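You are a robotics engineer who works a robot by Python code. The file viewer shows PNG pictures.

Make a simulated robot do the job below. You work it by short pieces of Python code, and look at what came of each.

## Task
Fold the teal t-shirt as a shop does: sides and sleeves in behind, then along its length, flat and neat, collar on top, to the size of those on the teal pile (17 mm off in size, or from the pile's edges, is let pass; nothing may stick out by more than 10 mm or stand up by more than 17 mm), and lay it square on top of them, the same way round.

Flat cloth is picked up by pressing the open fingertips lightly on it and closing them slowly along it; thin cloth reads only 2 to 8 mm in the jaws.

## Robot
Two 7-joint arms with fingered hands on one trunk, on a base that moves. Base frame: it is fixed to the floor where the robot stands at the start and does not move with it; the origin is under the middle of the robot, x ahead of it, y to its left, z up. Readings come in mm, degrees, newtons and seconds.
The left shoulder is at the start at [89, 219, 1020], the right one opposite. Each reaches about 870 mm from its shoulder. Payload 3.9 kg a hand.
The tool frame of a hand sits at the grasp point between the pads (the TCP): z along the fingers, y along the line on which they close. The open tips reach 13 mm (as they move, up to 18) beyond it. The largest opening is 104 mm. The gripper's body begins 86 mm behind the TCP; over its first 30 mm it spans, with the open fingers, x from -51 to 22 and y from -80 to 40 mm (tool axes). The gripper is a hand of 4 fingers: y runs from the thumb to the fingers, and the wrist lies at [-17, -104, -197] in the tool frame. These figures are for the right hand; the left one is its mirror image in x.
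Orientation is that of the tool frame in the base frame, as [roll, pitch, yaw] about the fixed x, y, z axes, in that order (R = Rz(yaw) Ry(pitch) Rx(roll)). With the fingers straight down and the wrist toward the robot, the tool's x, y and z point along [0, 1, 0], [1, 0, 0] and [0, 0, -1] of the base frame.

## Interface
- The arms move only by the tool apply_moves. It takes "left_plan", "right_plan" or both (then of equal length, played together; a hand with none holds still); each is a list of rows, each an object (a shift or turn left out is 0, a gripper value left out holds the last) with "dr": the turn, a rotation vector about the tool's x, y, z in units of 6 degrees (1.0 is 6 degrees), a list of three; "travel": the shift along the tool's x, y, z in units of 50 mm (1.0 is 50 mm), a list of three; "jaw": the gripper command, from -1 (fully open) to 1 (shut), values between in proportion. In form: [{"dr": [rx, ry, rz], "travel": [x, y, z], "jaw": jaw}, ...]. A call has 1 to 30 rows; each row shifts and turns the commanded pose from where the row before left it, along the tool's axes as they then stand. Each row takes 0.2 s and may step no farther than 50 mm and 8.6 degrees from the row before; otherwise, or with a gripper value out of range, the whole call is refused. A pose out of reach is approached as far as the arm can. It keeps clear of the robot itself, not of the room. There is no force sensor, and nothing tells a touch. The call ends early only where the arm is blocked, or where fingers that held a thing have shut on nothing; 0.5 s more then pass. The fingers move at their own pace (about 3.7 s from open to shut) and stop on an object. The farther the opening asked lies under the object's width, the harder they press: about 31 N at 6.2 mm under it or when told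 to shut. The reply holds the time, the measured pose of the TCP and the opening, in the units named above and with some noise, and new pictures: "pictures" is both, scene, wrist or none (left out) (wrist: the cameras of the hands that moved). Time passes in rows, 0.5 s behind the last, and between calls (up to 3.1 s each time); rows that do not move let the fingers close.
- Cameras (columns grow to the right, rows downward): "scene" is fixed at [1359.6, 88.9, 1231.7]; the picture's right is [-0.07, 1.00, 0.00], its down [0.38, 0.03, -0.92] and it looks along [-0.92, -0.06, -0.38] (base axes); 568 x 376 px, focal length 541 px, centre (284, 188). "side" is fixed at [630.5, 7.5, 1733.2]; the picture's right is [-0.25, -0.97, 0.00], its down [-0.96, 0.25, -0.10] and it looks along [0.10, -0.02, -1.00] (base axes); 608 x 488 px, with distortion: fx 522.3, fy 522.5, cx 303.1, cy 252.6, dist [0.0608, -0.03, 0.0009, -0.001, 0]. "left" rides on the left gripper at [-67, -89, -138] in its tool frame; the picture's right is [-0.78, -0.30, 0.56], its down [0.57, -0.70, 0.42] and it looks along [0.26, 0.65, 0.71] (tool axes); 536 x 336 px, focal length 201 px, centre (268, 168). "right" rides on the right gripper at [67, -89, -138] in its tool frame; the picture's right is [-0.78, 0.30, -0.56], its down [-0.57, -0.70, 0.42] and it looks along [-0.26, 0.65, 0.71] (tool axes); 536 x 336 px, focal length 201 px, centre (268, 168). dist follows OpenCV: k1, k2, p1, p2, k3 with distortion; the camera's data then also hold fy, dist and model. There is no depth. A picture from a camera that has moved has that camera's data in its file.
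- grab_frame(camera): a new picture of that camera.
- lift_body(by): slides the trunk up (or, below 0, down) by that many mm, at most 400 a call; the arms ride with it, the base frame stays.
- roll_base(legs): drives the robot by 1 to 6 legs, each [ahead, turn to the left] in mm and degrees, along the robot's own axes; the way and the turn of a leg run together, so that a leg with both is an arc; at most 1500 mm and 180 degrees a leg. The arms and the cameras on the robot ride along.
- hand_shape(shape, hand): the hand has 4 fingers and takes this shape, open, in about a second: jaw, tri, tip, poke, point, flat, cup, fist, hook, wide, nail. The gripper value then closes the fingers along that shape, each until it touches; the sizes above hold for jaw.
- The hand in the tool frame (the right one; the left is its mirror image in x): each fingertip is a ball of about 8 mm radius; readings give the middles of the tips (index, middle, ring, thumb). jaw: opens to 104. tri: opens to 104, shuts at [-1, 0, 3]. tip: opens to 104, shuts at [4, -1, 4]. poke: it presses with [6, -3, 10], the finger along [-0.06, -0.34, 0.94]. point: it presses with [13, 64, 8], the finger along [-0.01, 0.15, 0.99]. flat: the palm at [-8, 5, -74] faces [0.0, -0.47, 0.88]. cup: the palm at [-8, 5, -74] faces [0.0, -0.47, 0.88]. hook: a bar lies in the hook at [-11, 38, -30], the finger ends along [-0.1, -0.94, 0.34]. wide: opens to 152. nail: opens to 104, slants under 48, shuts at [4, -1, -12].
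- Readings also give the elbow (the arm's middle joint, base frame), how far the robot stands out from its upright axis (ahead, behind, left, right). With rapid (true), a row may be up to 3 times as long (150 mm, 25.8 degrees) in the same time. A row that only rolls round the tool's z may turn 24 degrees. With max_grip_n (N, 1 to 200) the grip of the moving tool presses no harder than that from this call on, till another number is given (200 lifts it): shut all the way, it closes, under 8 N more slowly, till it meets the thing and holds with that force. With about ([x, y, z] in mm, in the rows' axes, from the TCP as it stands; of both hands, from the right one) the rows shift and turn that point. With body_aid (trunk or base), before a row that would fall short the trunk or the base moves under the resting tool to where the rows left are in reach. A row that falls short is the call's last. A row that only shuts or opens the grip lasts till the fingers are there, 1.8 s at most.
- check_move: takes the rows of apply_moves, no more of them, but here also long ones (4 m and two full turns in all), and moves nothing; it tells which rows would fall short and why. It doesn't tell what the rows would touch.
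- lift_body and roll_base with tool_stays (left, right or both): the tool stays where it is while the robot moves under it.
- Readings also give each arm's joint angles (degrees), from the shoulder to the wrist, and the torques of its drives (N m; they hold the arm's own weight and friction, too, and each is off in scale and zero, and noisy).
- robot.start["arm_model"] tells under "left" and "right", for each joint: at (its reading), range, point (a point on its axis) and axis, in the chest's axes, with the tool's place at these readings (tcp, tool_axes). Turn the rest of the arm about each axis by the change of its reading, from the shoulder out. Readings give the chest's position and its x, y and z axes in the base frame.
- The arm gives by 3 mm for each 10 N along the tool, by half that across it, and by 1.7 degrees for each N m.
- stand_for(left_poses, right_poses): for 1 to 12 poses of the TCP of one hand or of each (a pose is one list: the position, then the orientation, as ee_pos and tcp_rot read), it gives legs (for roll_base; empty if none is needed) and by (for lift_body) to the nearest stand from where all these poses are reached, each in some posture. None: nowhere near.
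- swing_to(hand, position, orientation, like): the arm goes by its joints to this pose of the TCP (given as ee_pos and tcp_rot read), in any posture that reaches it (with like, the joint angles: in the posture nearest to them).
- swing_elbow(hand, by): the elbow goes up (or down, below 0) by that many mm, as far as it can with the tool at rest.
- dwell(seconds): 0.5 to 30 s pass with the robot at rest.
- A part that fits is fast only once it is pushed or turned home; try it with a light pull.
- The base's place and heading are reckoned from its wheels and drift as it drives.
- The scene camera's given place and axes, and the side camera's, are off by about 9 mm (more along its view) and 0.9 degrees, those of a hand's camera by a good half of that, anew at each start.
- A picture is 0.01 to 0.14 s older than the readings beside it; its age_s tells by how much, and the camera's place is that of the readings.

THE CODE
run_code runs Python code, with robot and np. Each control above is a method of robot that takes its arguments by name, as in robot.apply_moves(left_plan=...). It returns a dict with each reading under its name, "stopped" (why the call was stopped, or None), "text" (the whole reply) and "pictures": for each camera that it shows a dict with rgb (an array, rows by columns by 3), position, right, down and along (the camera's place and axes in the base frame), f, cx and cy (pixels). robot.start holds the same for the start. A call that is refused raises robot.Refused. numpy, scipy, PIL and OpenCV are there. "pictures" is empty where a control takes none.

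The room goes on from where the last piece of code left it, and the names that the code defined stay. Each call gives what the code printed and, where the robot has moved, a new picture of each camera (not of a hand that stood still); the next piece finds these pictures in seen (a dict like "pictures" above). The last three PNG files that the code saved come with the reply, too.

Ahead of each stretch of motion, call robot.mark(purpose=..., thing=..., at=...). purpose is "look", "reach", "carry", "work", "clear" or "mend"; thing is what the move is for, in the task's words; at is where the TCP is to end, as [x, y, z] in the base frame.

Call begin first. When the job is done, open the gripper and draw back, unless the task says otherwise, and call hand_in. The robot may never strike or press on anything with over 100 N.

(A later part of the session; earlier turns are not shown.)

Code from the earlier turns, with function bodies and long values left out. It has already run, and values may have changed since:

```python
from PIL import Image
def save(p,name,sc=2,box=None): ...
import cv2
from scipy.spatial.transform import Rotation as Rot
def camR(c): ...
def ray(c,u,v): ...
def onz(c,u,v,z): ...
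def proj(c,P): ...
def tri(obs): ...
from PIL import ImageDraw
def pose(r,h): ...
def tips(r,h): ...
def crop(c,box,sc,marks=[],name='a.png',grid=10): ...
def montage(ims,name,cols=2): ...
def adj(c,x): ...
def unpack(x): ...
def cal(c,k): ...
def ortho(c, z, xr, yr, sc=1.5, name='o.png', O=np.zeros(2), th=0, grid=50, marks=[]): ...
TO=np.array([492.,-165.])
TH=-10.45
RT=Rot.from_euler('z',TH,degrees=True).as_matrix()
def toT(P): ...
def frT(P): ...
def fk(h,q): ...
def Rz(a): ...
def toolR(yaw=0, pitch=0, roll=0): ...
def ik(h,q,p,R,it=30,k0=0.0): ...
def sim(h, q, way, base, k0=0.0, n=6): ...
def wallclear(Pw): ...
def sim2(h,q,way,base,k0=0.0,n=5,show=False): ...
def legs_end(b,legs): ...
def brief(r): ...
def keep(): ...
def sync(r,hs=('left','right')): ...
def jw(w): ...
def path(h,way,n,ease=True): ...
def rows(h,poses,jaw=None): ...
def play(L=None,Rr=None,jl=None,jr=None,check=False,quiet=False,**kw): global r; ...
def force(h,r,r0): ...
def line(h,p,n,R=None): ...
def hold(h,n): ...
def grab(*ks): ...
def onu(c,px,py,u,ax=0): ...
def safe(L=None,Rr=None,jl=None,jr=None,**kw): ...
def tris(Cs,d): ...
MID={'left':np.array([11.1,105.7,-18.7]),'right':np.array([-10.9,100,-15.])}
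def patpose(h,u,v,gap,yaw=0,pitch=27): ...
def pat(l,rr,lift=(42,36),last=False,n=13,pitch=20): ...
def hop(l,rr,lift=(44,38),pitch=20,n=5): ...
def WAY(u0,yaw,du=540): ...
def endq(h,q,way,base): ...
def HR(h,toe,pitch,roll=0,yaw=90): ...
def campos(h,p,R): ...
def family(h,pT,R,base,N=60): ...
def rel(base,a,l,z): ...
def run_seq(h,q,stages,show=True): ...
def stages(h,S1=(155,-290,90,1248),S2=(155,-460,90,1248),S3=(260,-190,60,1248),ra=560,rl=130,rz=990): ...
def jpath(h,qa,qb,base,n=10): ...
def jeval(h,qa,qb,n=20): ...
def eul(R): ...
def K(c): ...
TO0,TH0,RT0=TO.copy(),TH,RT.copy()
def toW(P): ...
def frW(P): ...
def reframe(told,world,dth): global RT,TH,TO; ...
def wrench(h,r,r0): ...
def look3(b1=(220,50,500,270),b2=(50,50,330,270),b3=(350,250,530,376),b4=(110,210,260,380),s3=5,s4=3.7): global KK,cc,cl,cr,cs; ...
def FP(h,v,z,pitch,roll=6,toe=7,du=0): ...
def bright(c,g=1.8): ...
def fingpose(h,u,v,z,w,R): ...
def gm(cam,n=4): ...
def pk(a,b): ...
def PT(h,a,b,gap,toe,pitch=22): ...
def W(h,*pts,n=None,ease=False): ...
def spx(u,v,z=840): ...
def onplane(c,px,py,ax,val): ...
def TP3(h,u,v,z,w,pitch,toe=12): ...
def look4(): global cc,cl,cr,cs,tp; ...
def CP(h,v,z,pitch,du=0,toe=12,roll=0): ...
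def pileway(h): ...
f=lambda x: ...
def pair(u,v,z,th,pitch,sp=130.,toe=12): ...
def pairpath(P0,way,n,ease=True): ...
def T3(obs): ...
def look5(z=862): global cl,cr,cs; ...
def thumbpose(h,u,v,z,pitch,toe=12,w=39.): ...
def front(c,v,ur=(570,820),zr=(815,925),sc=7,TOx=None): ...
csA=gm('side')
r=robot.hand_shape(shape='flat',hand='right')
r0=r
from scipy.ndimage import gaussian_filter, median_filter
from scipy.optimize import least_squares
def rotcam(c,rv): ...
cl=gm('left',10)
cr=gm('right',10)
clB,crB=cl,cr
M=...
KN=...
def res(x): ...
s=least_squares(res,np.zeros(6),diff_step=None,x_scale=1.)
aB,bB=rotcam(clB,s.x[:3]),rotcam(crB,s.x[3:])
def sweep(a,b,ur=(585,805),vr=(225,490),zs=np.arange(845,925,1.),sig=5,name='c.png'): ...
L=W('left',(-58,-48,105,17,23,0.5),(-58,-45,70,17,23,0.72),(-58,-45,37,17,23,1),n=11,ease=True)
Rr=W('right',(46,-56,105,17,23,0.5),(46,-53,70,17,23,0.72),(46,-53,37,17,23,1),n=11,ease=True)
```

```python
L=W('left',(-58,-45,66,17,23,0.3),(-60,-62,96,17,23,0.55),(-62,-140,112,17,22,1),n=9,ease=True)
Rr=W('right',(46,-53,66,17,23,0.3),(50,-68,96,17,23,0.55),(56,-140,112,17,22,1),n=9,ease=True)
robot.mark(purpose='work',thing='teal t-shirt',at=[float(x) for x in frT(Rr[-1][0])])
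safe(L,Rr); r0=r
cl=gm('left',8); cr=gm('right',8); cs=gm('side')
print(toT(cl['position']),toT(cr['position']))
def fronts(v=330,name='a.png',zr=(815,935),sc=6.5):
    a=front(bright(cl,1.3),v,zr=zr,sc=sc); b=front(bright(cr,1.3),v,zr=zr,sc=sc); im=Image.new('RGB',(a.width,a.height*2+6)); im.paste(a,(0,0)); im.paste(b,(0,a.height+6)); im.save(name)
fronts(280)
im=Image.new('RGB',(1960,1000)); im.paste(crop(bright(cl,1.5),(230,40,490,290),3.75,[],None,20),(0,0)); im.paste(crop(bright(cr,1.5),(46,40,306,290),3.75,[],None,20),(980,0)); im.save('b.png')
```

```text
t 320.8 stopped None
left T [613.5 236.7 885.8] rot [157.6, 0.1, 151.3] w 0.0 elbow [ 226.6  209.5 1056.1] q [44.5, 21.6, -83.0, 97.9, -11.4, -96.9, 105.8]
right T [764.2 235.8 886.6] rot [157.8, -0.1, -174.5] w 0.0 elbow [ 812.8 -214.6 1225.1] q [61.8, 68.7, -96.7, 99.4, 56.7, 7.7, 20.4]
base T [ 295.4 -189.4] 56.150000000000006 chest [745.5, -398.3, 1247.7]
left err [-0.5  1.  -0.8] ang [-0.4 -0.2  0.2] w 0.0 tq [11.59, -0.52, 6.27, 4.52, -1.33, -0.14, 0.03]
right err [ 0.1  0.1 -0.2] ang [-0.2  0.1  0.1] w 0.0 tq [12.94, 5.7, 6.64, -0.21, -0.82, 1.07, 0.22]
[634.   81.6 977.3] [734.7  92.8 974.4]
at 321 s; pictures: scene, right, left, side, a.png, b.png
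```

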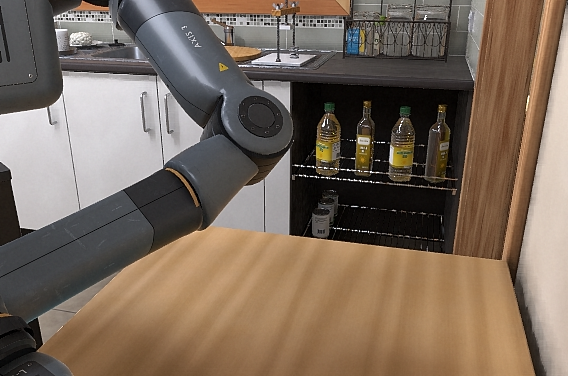

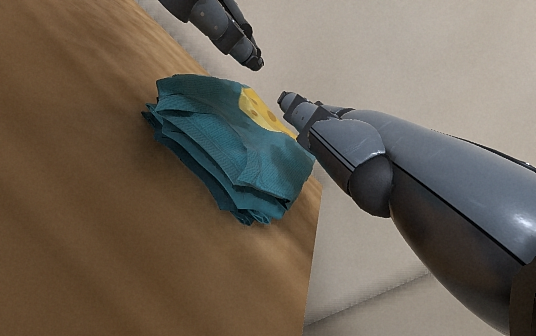

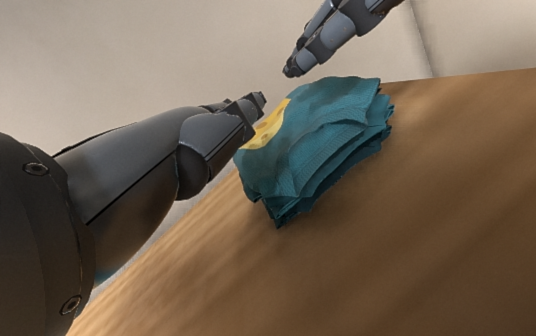

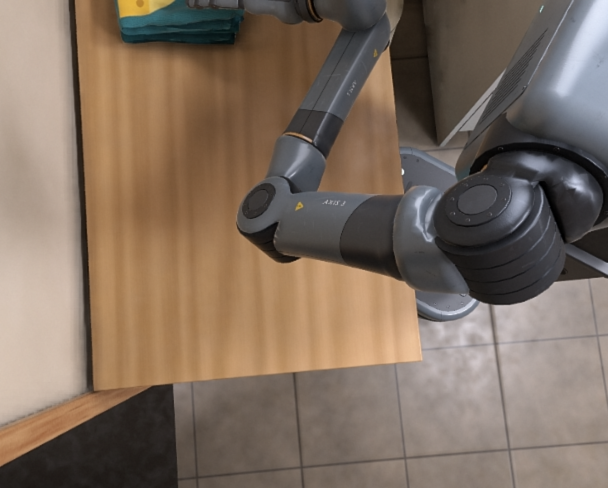

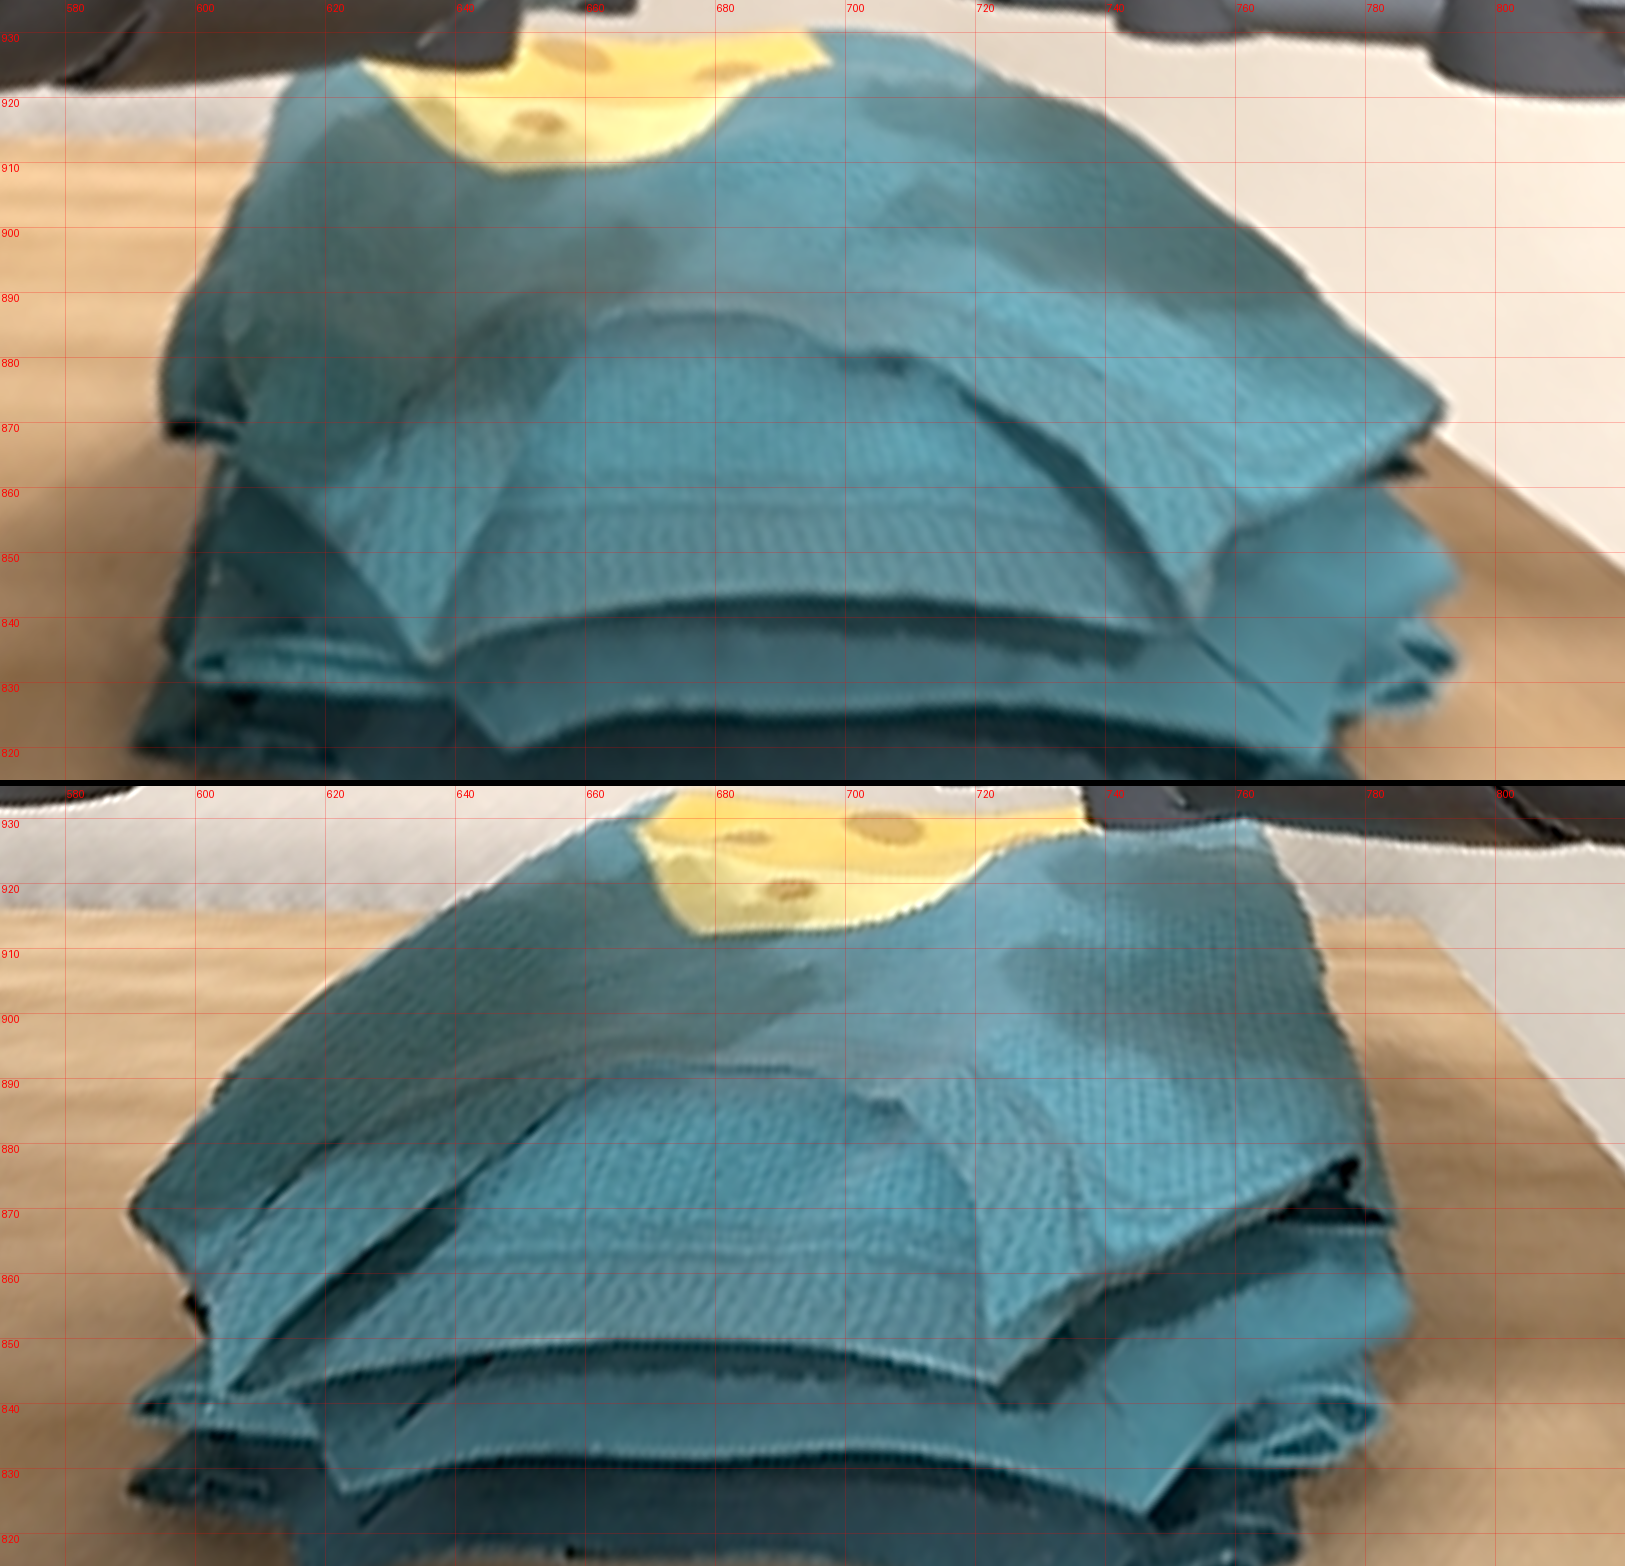

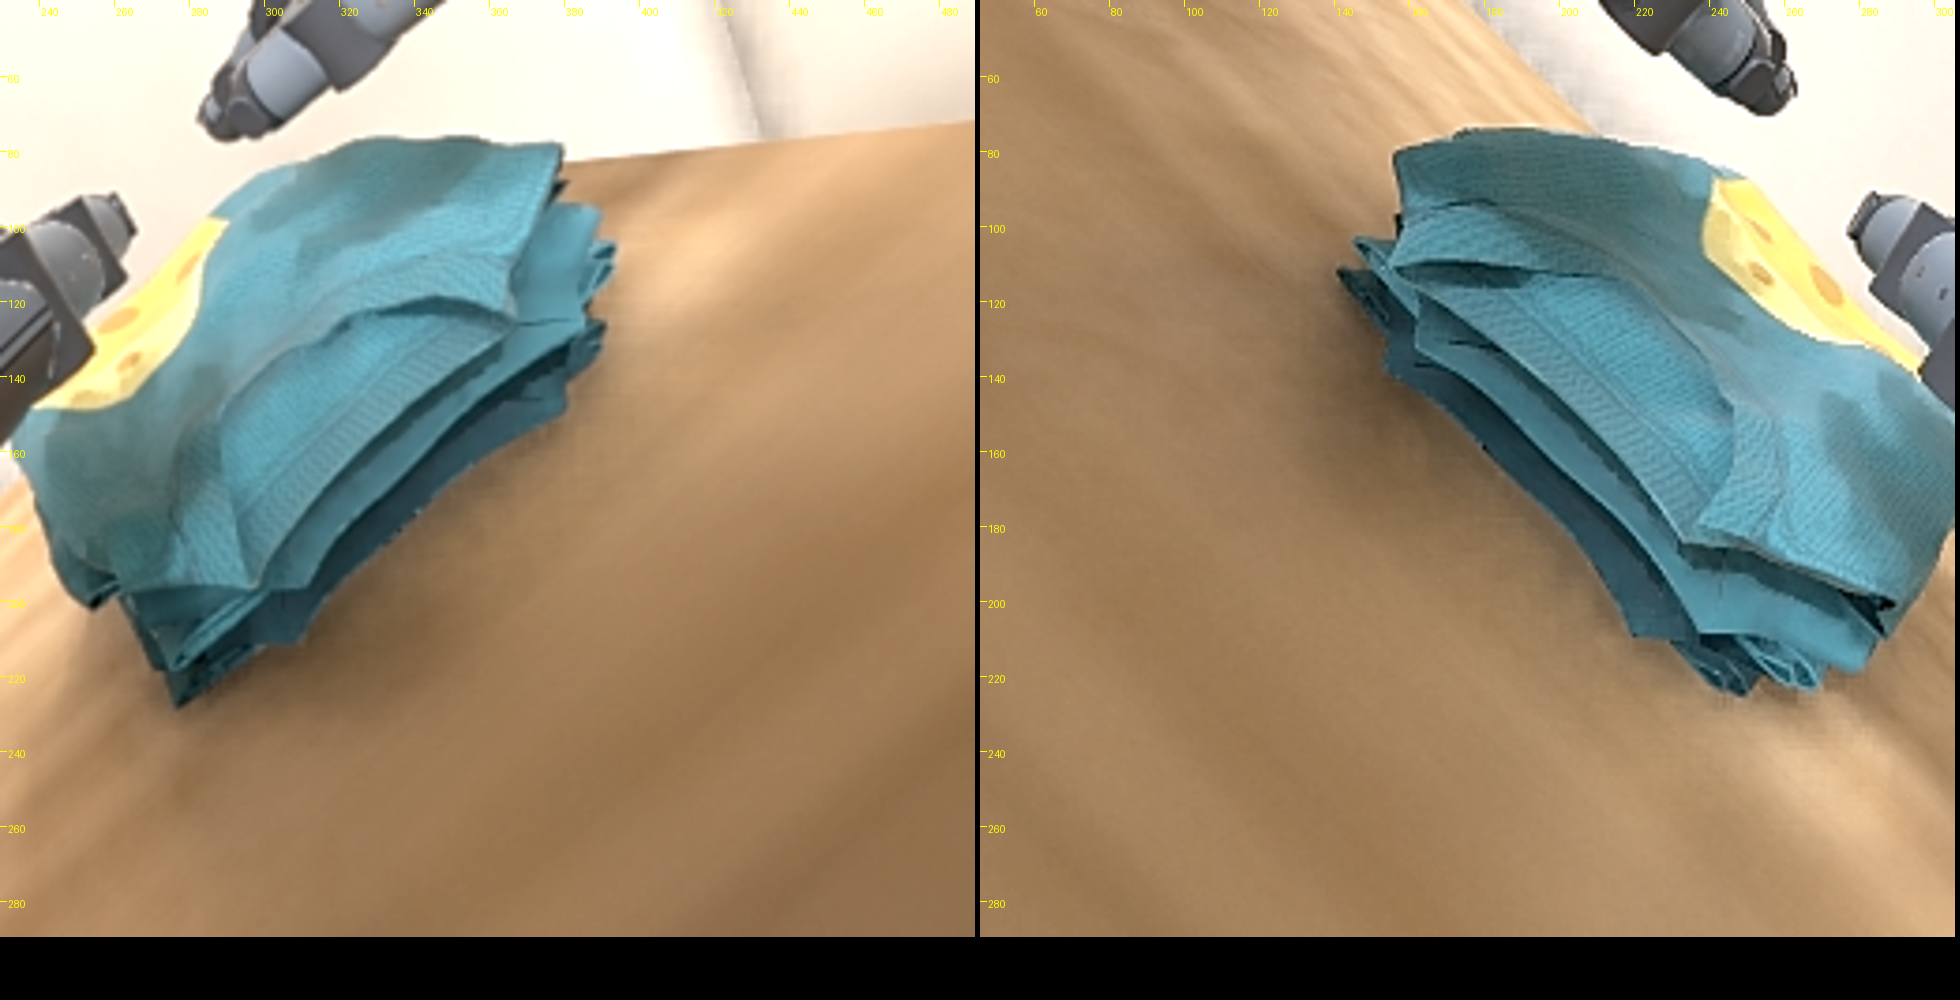

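```python
clC,crC=gm('left',10),gm('right',10)
crop(bright(clC,1.6),(220,65,405,235),9.5,[],'a.png',10); crop(bright(crC,1.6),(135,65,325,235),9.5,[],'b.png',10)
```

```text
at 321 s; pictures: a.png, b.png
```

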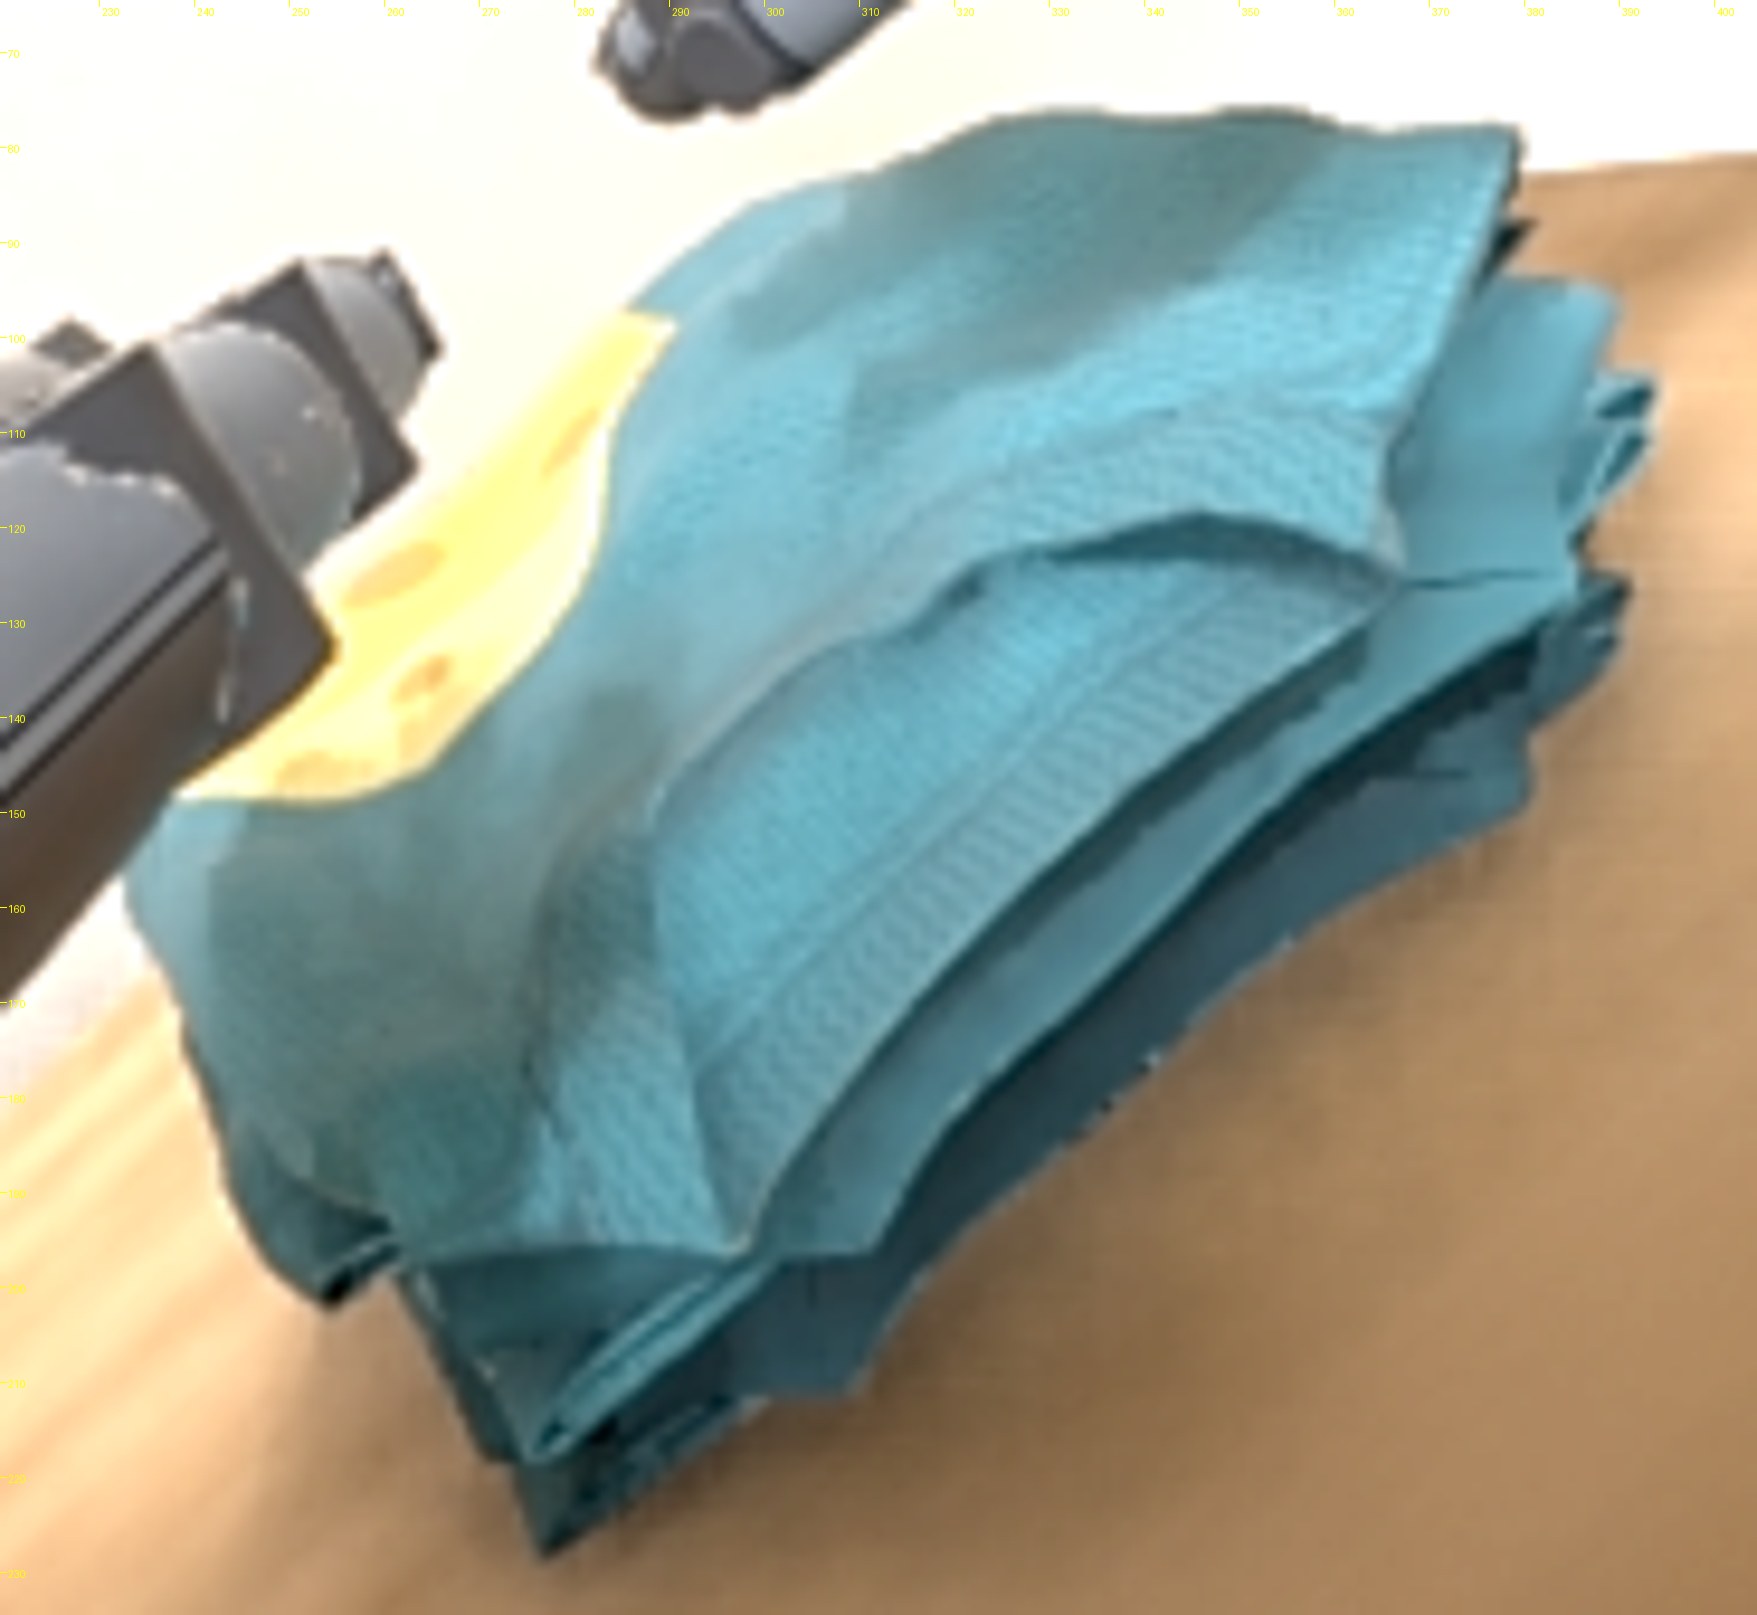

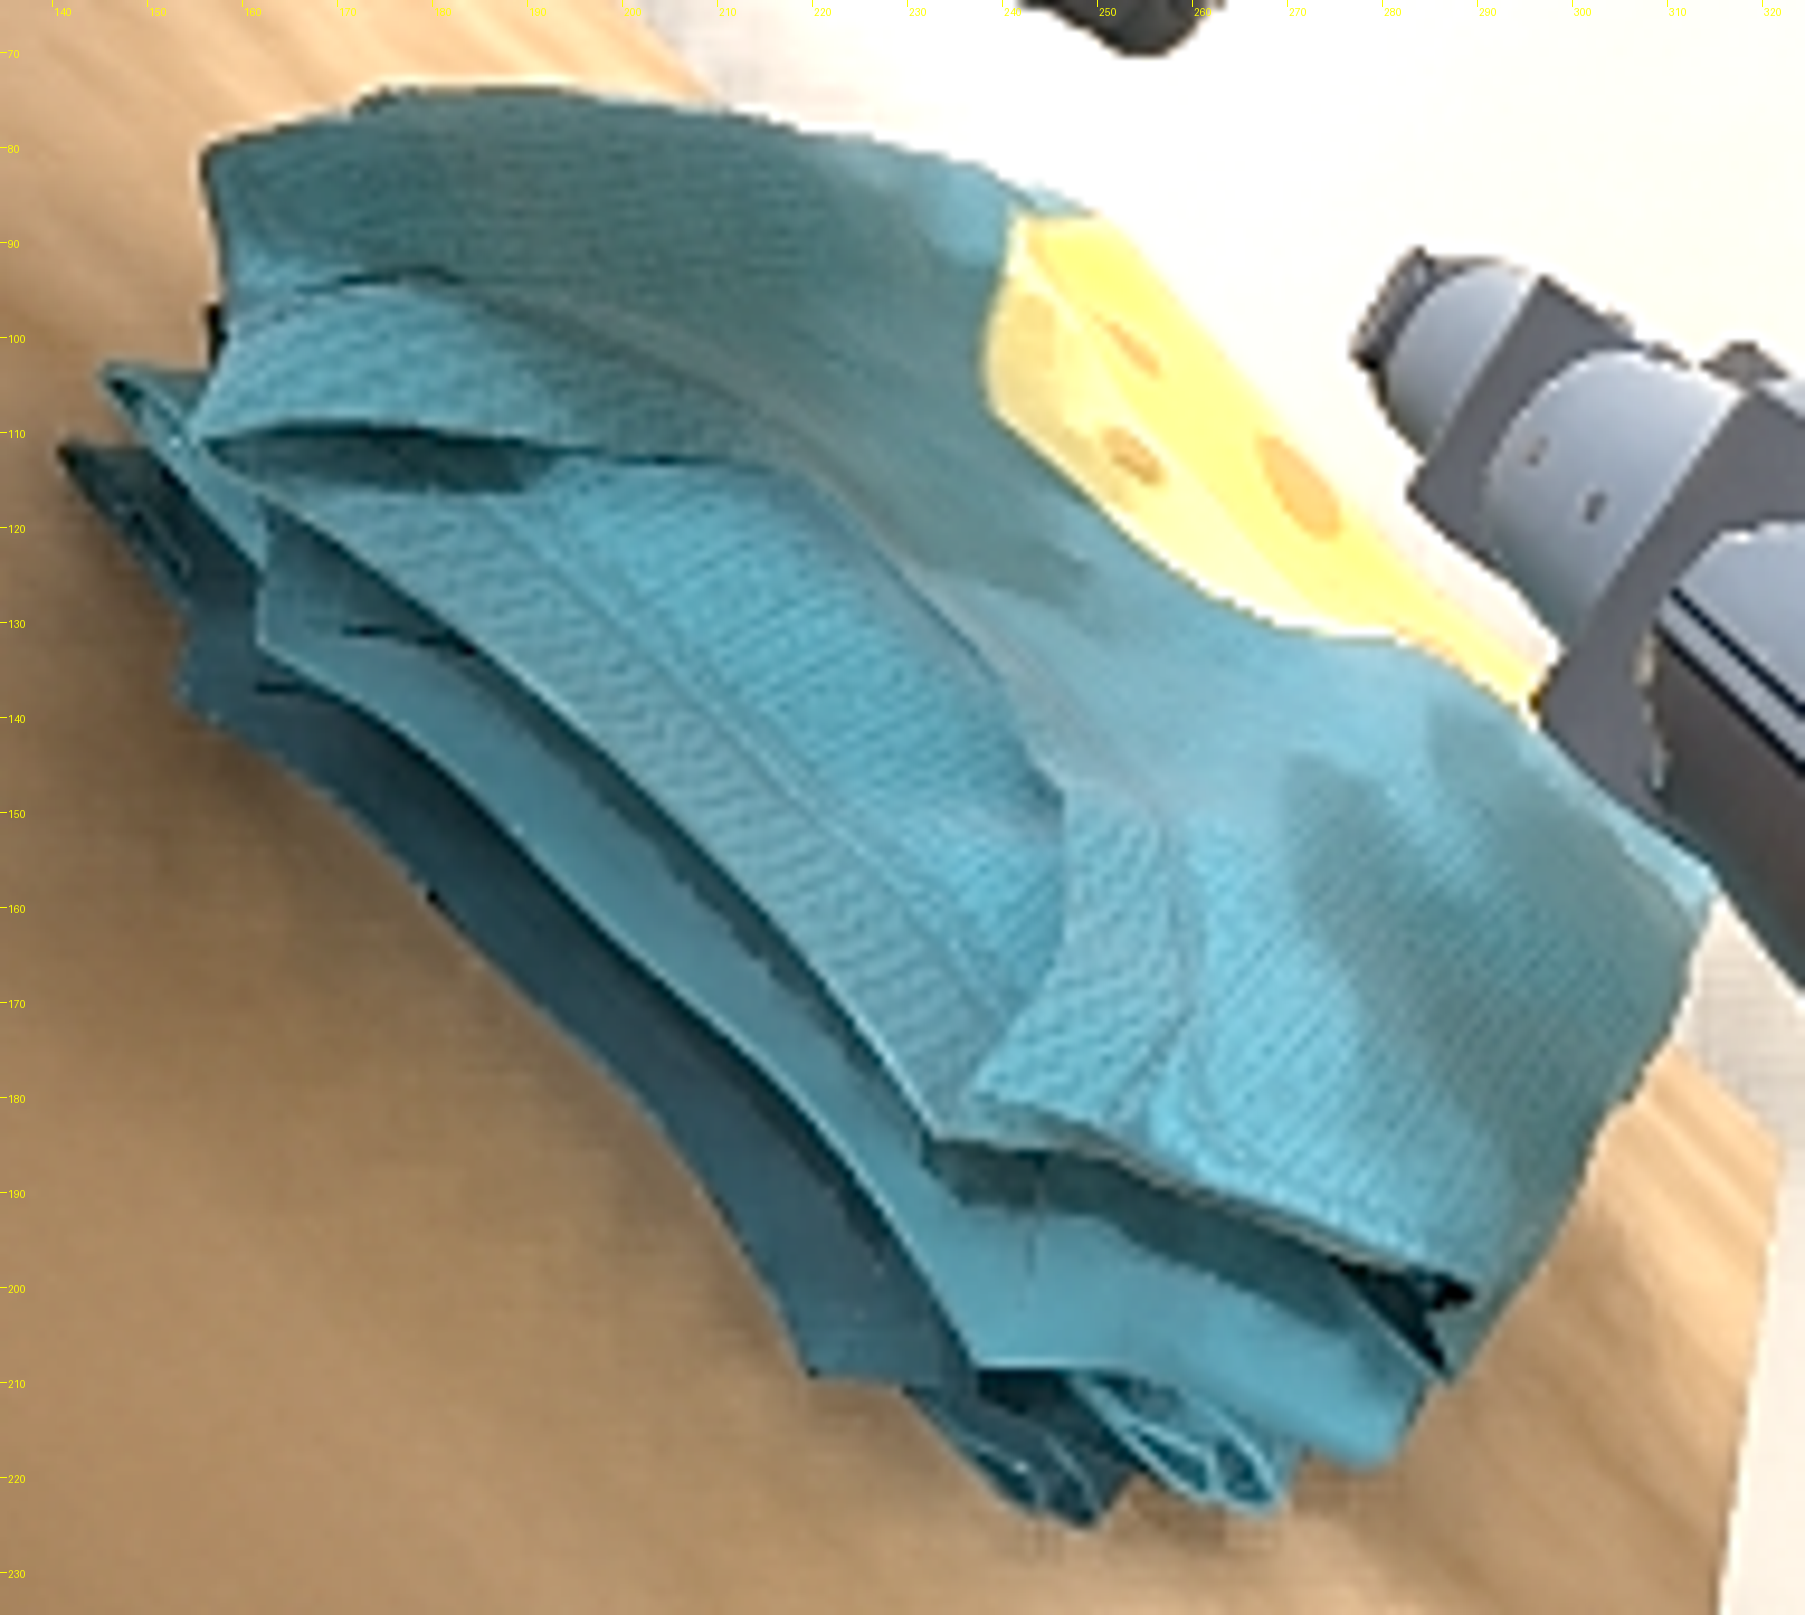

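```python
KN.update({'pile hem L':(603.5,262,848.5),'low hem L':(593,273,828)})
def fitcams(cA,cB_,M,verbose=True):
    def res(x):
        a,b=rotcam(cA,x[:3]),rotcam(cB_,x[3:]); o=[]
        for nm,a_,b_ in M:
            P,e=tri([(a,*a_),(b,*b_)]); o+=list(proj(a,P)[0]-a_)+list(proj(b,P)[0]-b_)
            if nm in KN: o+=list((toT(P)-KN[nm])*(np.array([.1,.1,.3]) if nm=='table corner' else 0.35))
        return np.r_[o,x*1.2]
    s=least_squares(res,np.zeros(6)); a,b=rotcam(cA,s.x[:3]),rotcam(cB_,s.x[3:]); print(s.x)
    for nm,a_,b_ in M: print(nm,T3([(cA,*a_),(cB_,*b_)])[0],T3([(a,*a_),(b,*b_)]))
    return a,b
M=[('hole b',(260.8,125),(271.3,115.6)),('hole d',(263.8,136),(253.7,112.4)),('tip',(264.5,145.3),(238.8,107.5)),('neck L',(298,196.3),(155,110.5)),('neck R',(367.3,126),(232.6,184)),('pile neck L',(311.5,196),(161.8,132.3)),('pile neck R',(385.5,127.5),(237.5,208.2)),('low neck R',(380.5,149),(219.5,209.2)),
('sh L',(262.5,197),(155.5,80.5)),('sh R',(379.5,78),(290,199.5)),('hem R',(381,88),(287.5,210)),('pile hem L',(275.5,218.5),(145,103.5)),('low hem L',(276.5,228.5),(140.5,111.5))]
aC,bC=fitcams(clC,crC,M)
hm1=sweep(aC,bC,sig=6)
```

```text
[ 0.4 -0.7  0.3 -0.5 -0.6  0.5]
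hole b [679.1 454.6 884.4] (array([677.4, 452. , 885.5]), [array([0.6, 0.7]), array([ 0.6, -0.7])])
hole d [664.1 395.9 882.9] (array([662.9, 394.1, 883.6]), [array([0.5, 0.5]), array([ 0.5, -0.6])])
tip [652.4 358.5 883.8] (array([651.5, 357.2, 884.3]), [array([0.3, 0.3]), array([ 0.3, -0.4])])
neck L [635.7 232.5 871.5] (array([635.8, 232.2, 871.1]), [array([-0.9, -0.9]), array([-1. ,  0.9])])
neck R [725.5 235.1 871.9] (array([725.4, 235.2, 872.7]), [array([-0.1, -0.1]), array([-0.1,  0.1])])
pile neck L [645.5 240.5 854.3] (array([645.7, 240.2, 854.2]), [array([-0.4, -0.3]), array([-0.4,  0.3])])
pile neck R [743.6 240.3 852.4] (array([743.7, 240.5, 853.5]), [array([-0.1, -0.1]), array([-0.1,  0.1])])
low neck R [732.1 246.1 831.7] (array([732.4, 246.2, 832.8]), [array([0.2, 0.1]), array([ 0.2, -0.2])])
sh L [610.4 252.  883.3] (array([610.4, 250.9, 883.1]), [array([0.4, 0.4]), array([ 0.4, -0.4])])
sh R [772.7 256.4 888.3] (array([772.3, 256.9, 889.5]), [array([-0.4, -0.4]), array([-0.4,  0.4])])
hem R [783.6 274.3 868.4] (array([783.2, 274.7, 870. ]), [array([-0.1, -0.1]), array([-0.1,  0.1])])
pile hem L [601.7 263.1 847.9] (array([601.9, 262.4, 847.4]), [array([-0.2, -0.3]), array([-0.3,  0.2])])
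low hem L [591.3 275.7 826.9] (array([591.7, 274.8, 826.5]), [array([0., 0.]), array([ 0., -0.])])
at 321 s; pictures: c.png
```

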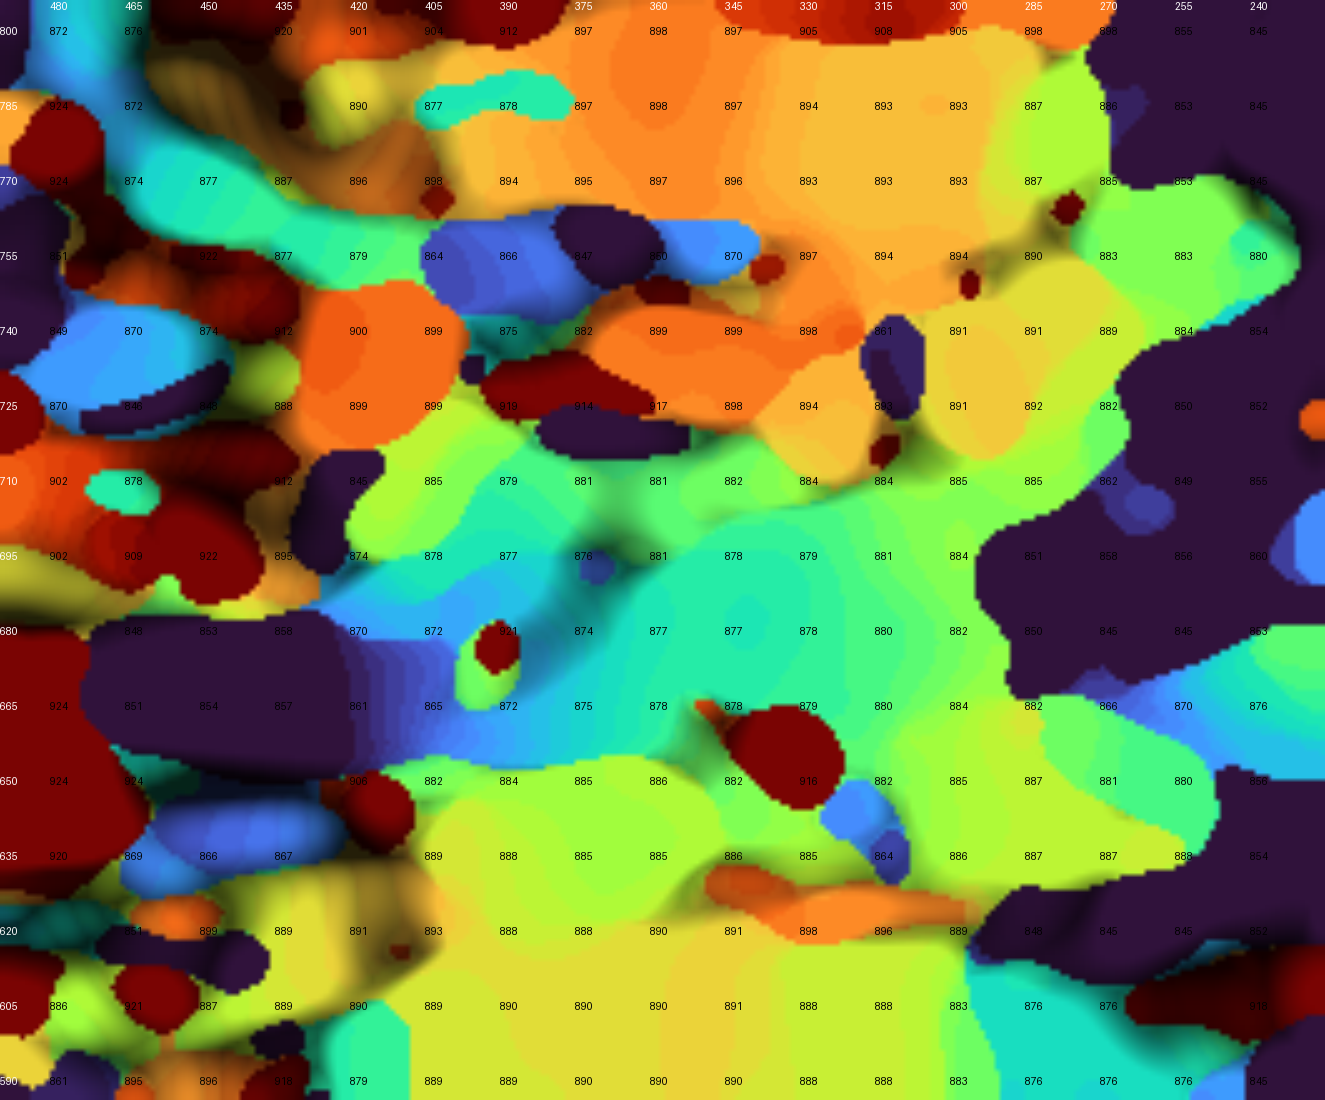

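```python
cs=gm('side',8)
im=Image.new('RGB',(1620,1800)); im.paste(crop(bright(cs,1.4),(90,0,270,60),9,[],None,10),(0,0)); im.paste(ortho(bright(cs,1.4),870,(560,680),(180,520),4.7,None,TO0,TH0,20),(0,545)); im.paste(ortho(bright(csA,1.4),870,(560,680),(180,520),4.7,None,TO0,TH0,20),(0,1120)); im.save('c.png')
ims=[ortho(bright(c,1.5),886,(560,840),(190,520),2.9,None,TO,TH,20) for c in (aC,bC)]
im=Image.new('RGB',(ims[0].width*2+10,ims[0].height)); im.paste(ims[0],(0,0)); im.paste(ims[1],(ims[0].width+10,0)); im.save('b.png')
```

```text
at 321 s; pictures: c.png, b.png
```

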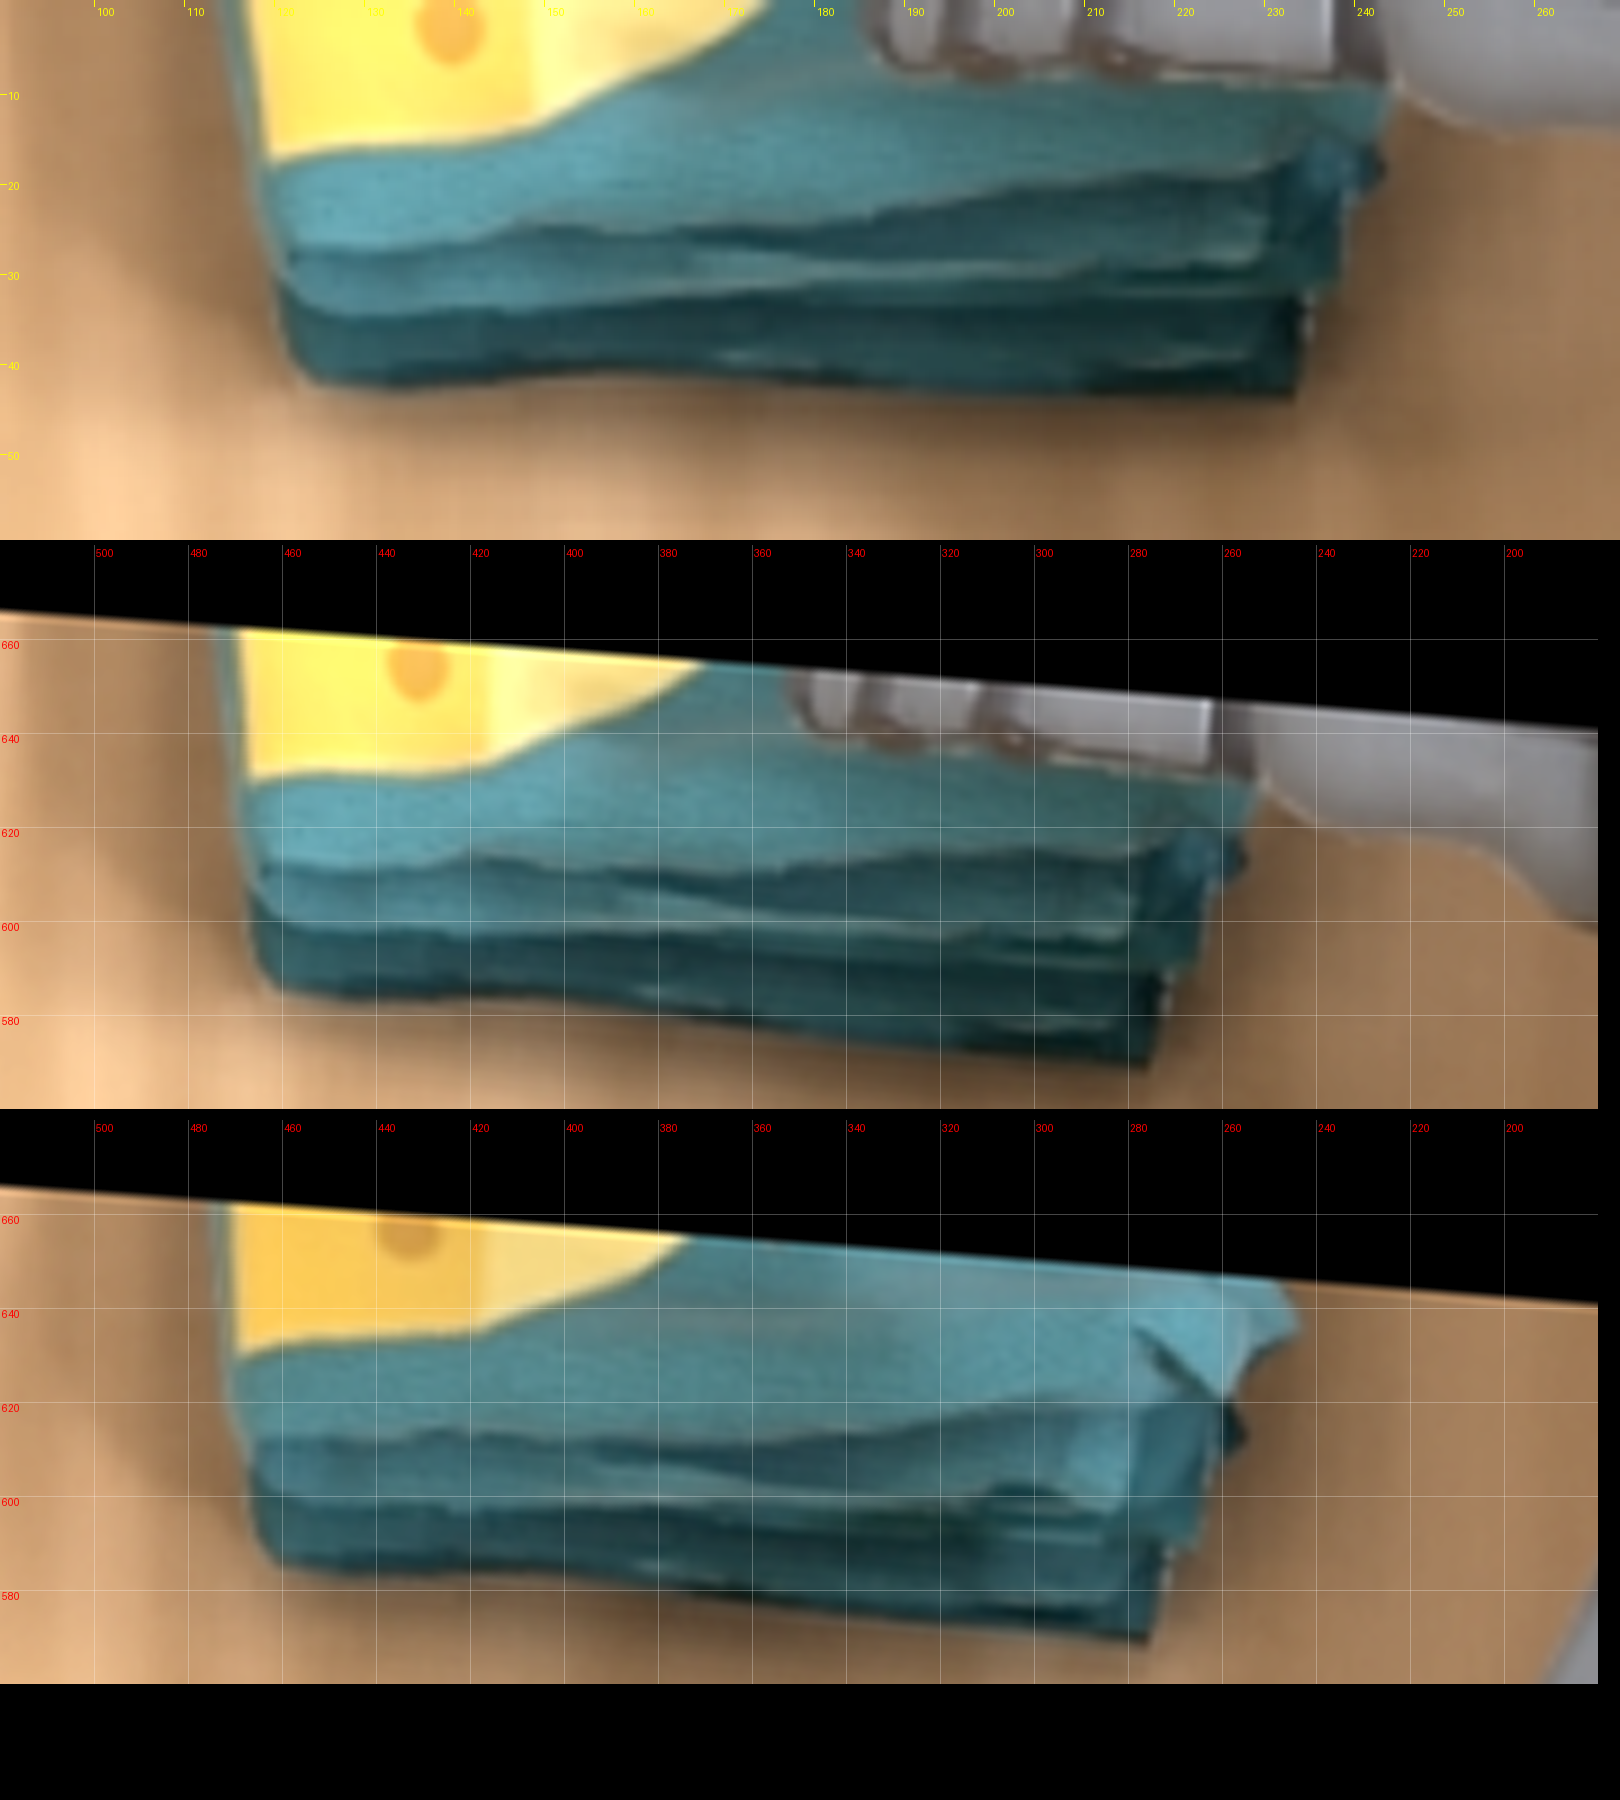

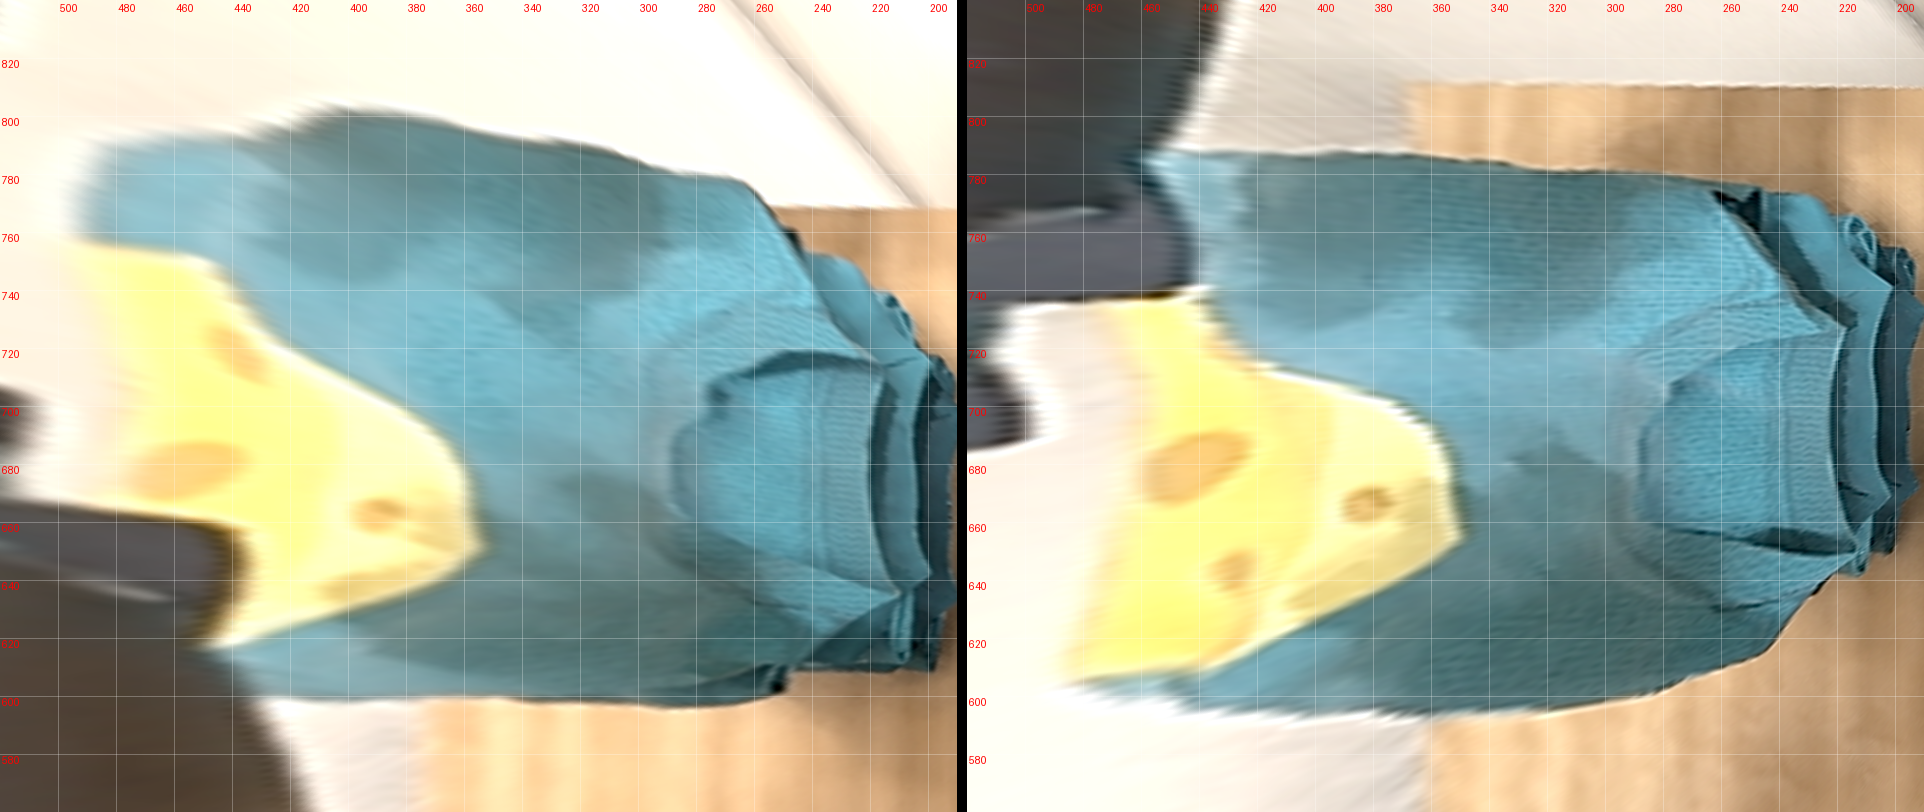

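```python
L=W('left',(-56,-60,108,17,23,0.38),(-54,-18,88,17,23.5,0.62),(-54,-16,58,17,24,0.8),(-54,-14,34,17,24,1),n=13,ease=True)+[PT('left',-54,-14,34,17,24)]*3
Rr=W('right',(54,-62,108,17,23,0.38),(52,-22,88,17,23.5,0.62),(52,-20,58,17,24,0.8),(52,-18,31,17,24,1),n=13,ease=True)+[PT('right',52,-18,31,17,24)]*3
print(np.linalg.norm(campos('left',*L[-1])-campos('right',*Rr[-1])), campos('left',*L[-1]),campos('right',*Rr[-1]), L[-1][0]+L[-1][1]@[-41,56,-47], Rr[-1][0]+Rr[-1][1]@[42.6,56,-47])
print([np.round(p+R@MID['right']) for p,R in Rr])
```

```text
89.26162336919609 [646.5 212.7 895.3] [735.6 208.6 892.5] [671.2 382.3 871.1] [709.4 377.8 868.3]
[array([748., 336., 944.]), array([748., 349., 943.]), array([747., 365., 943.]), array([747., 382., 942.]), array([746., 399., 940.]), array([745., 419., 936.]), array([744., 437., 927.]), array([744., 444., 916.]), array([744., 446., 900.]), array([744., 446., 886.]), array([744., 447., 876.]), array([744., 448., 868.]), array([744., 448., 862.]), array([744., 448., 862.]), array([744., 448., 862.]), array([744., 448., 862.])]
at 321 s; pictures: none, as the robot has not moved
```

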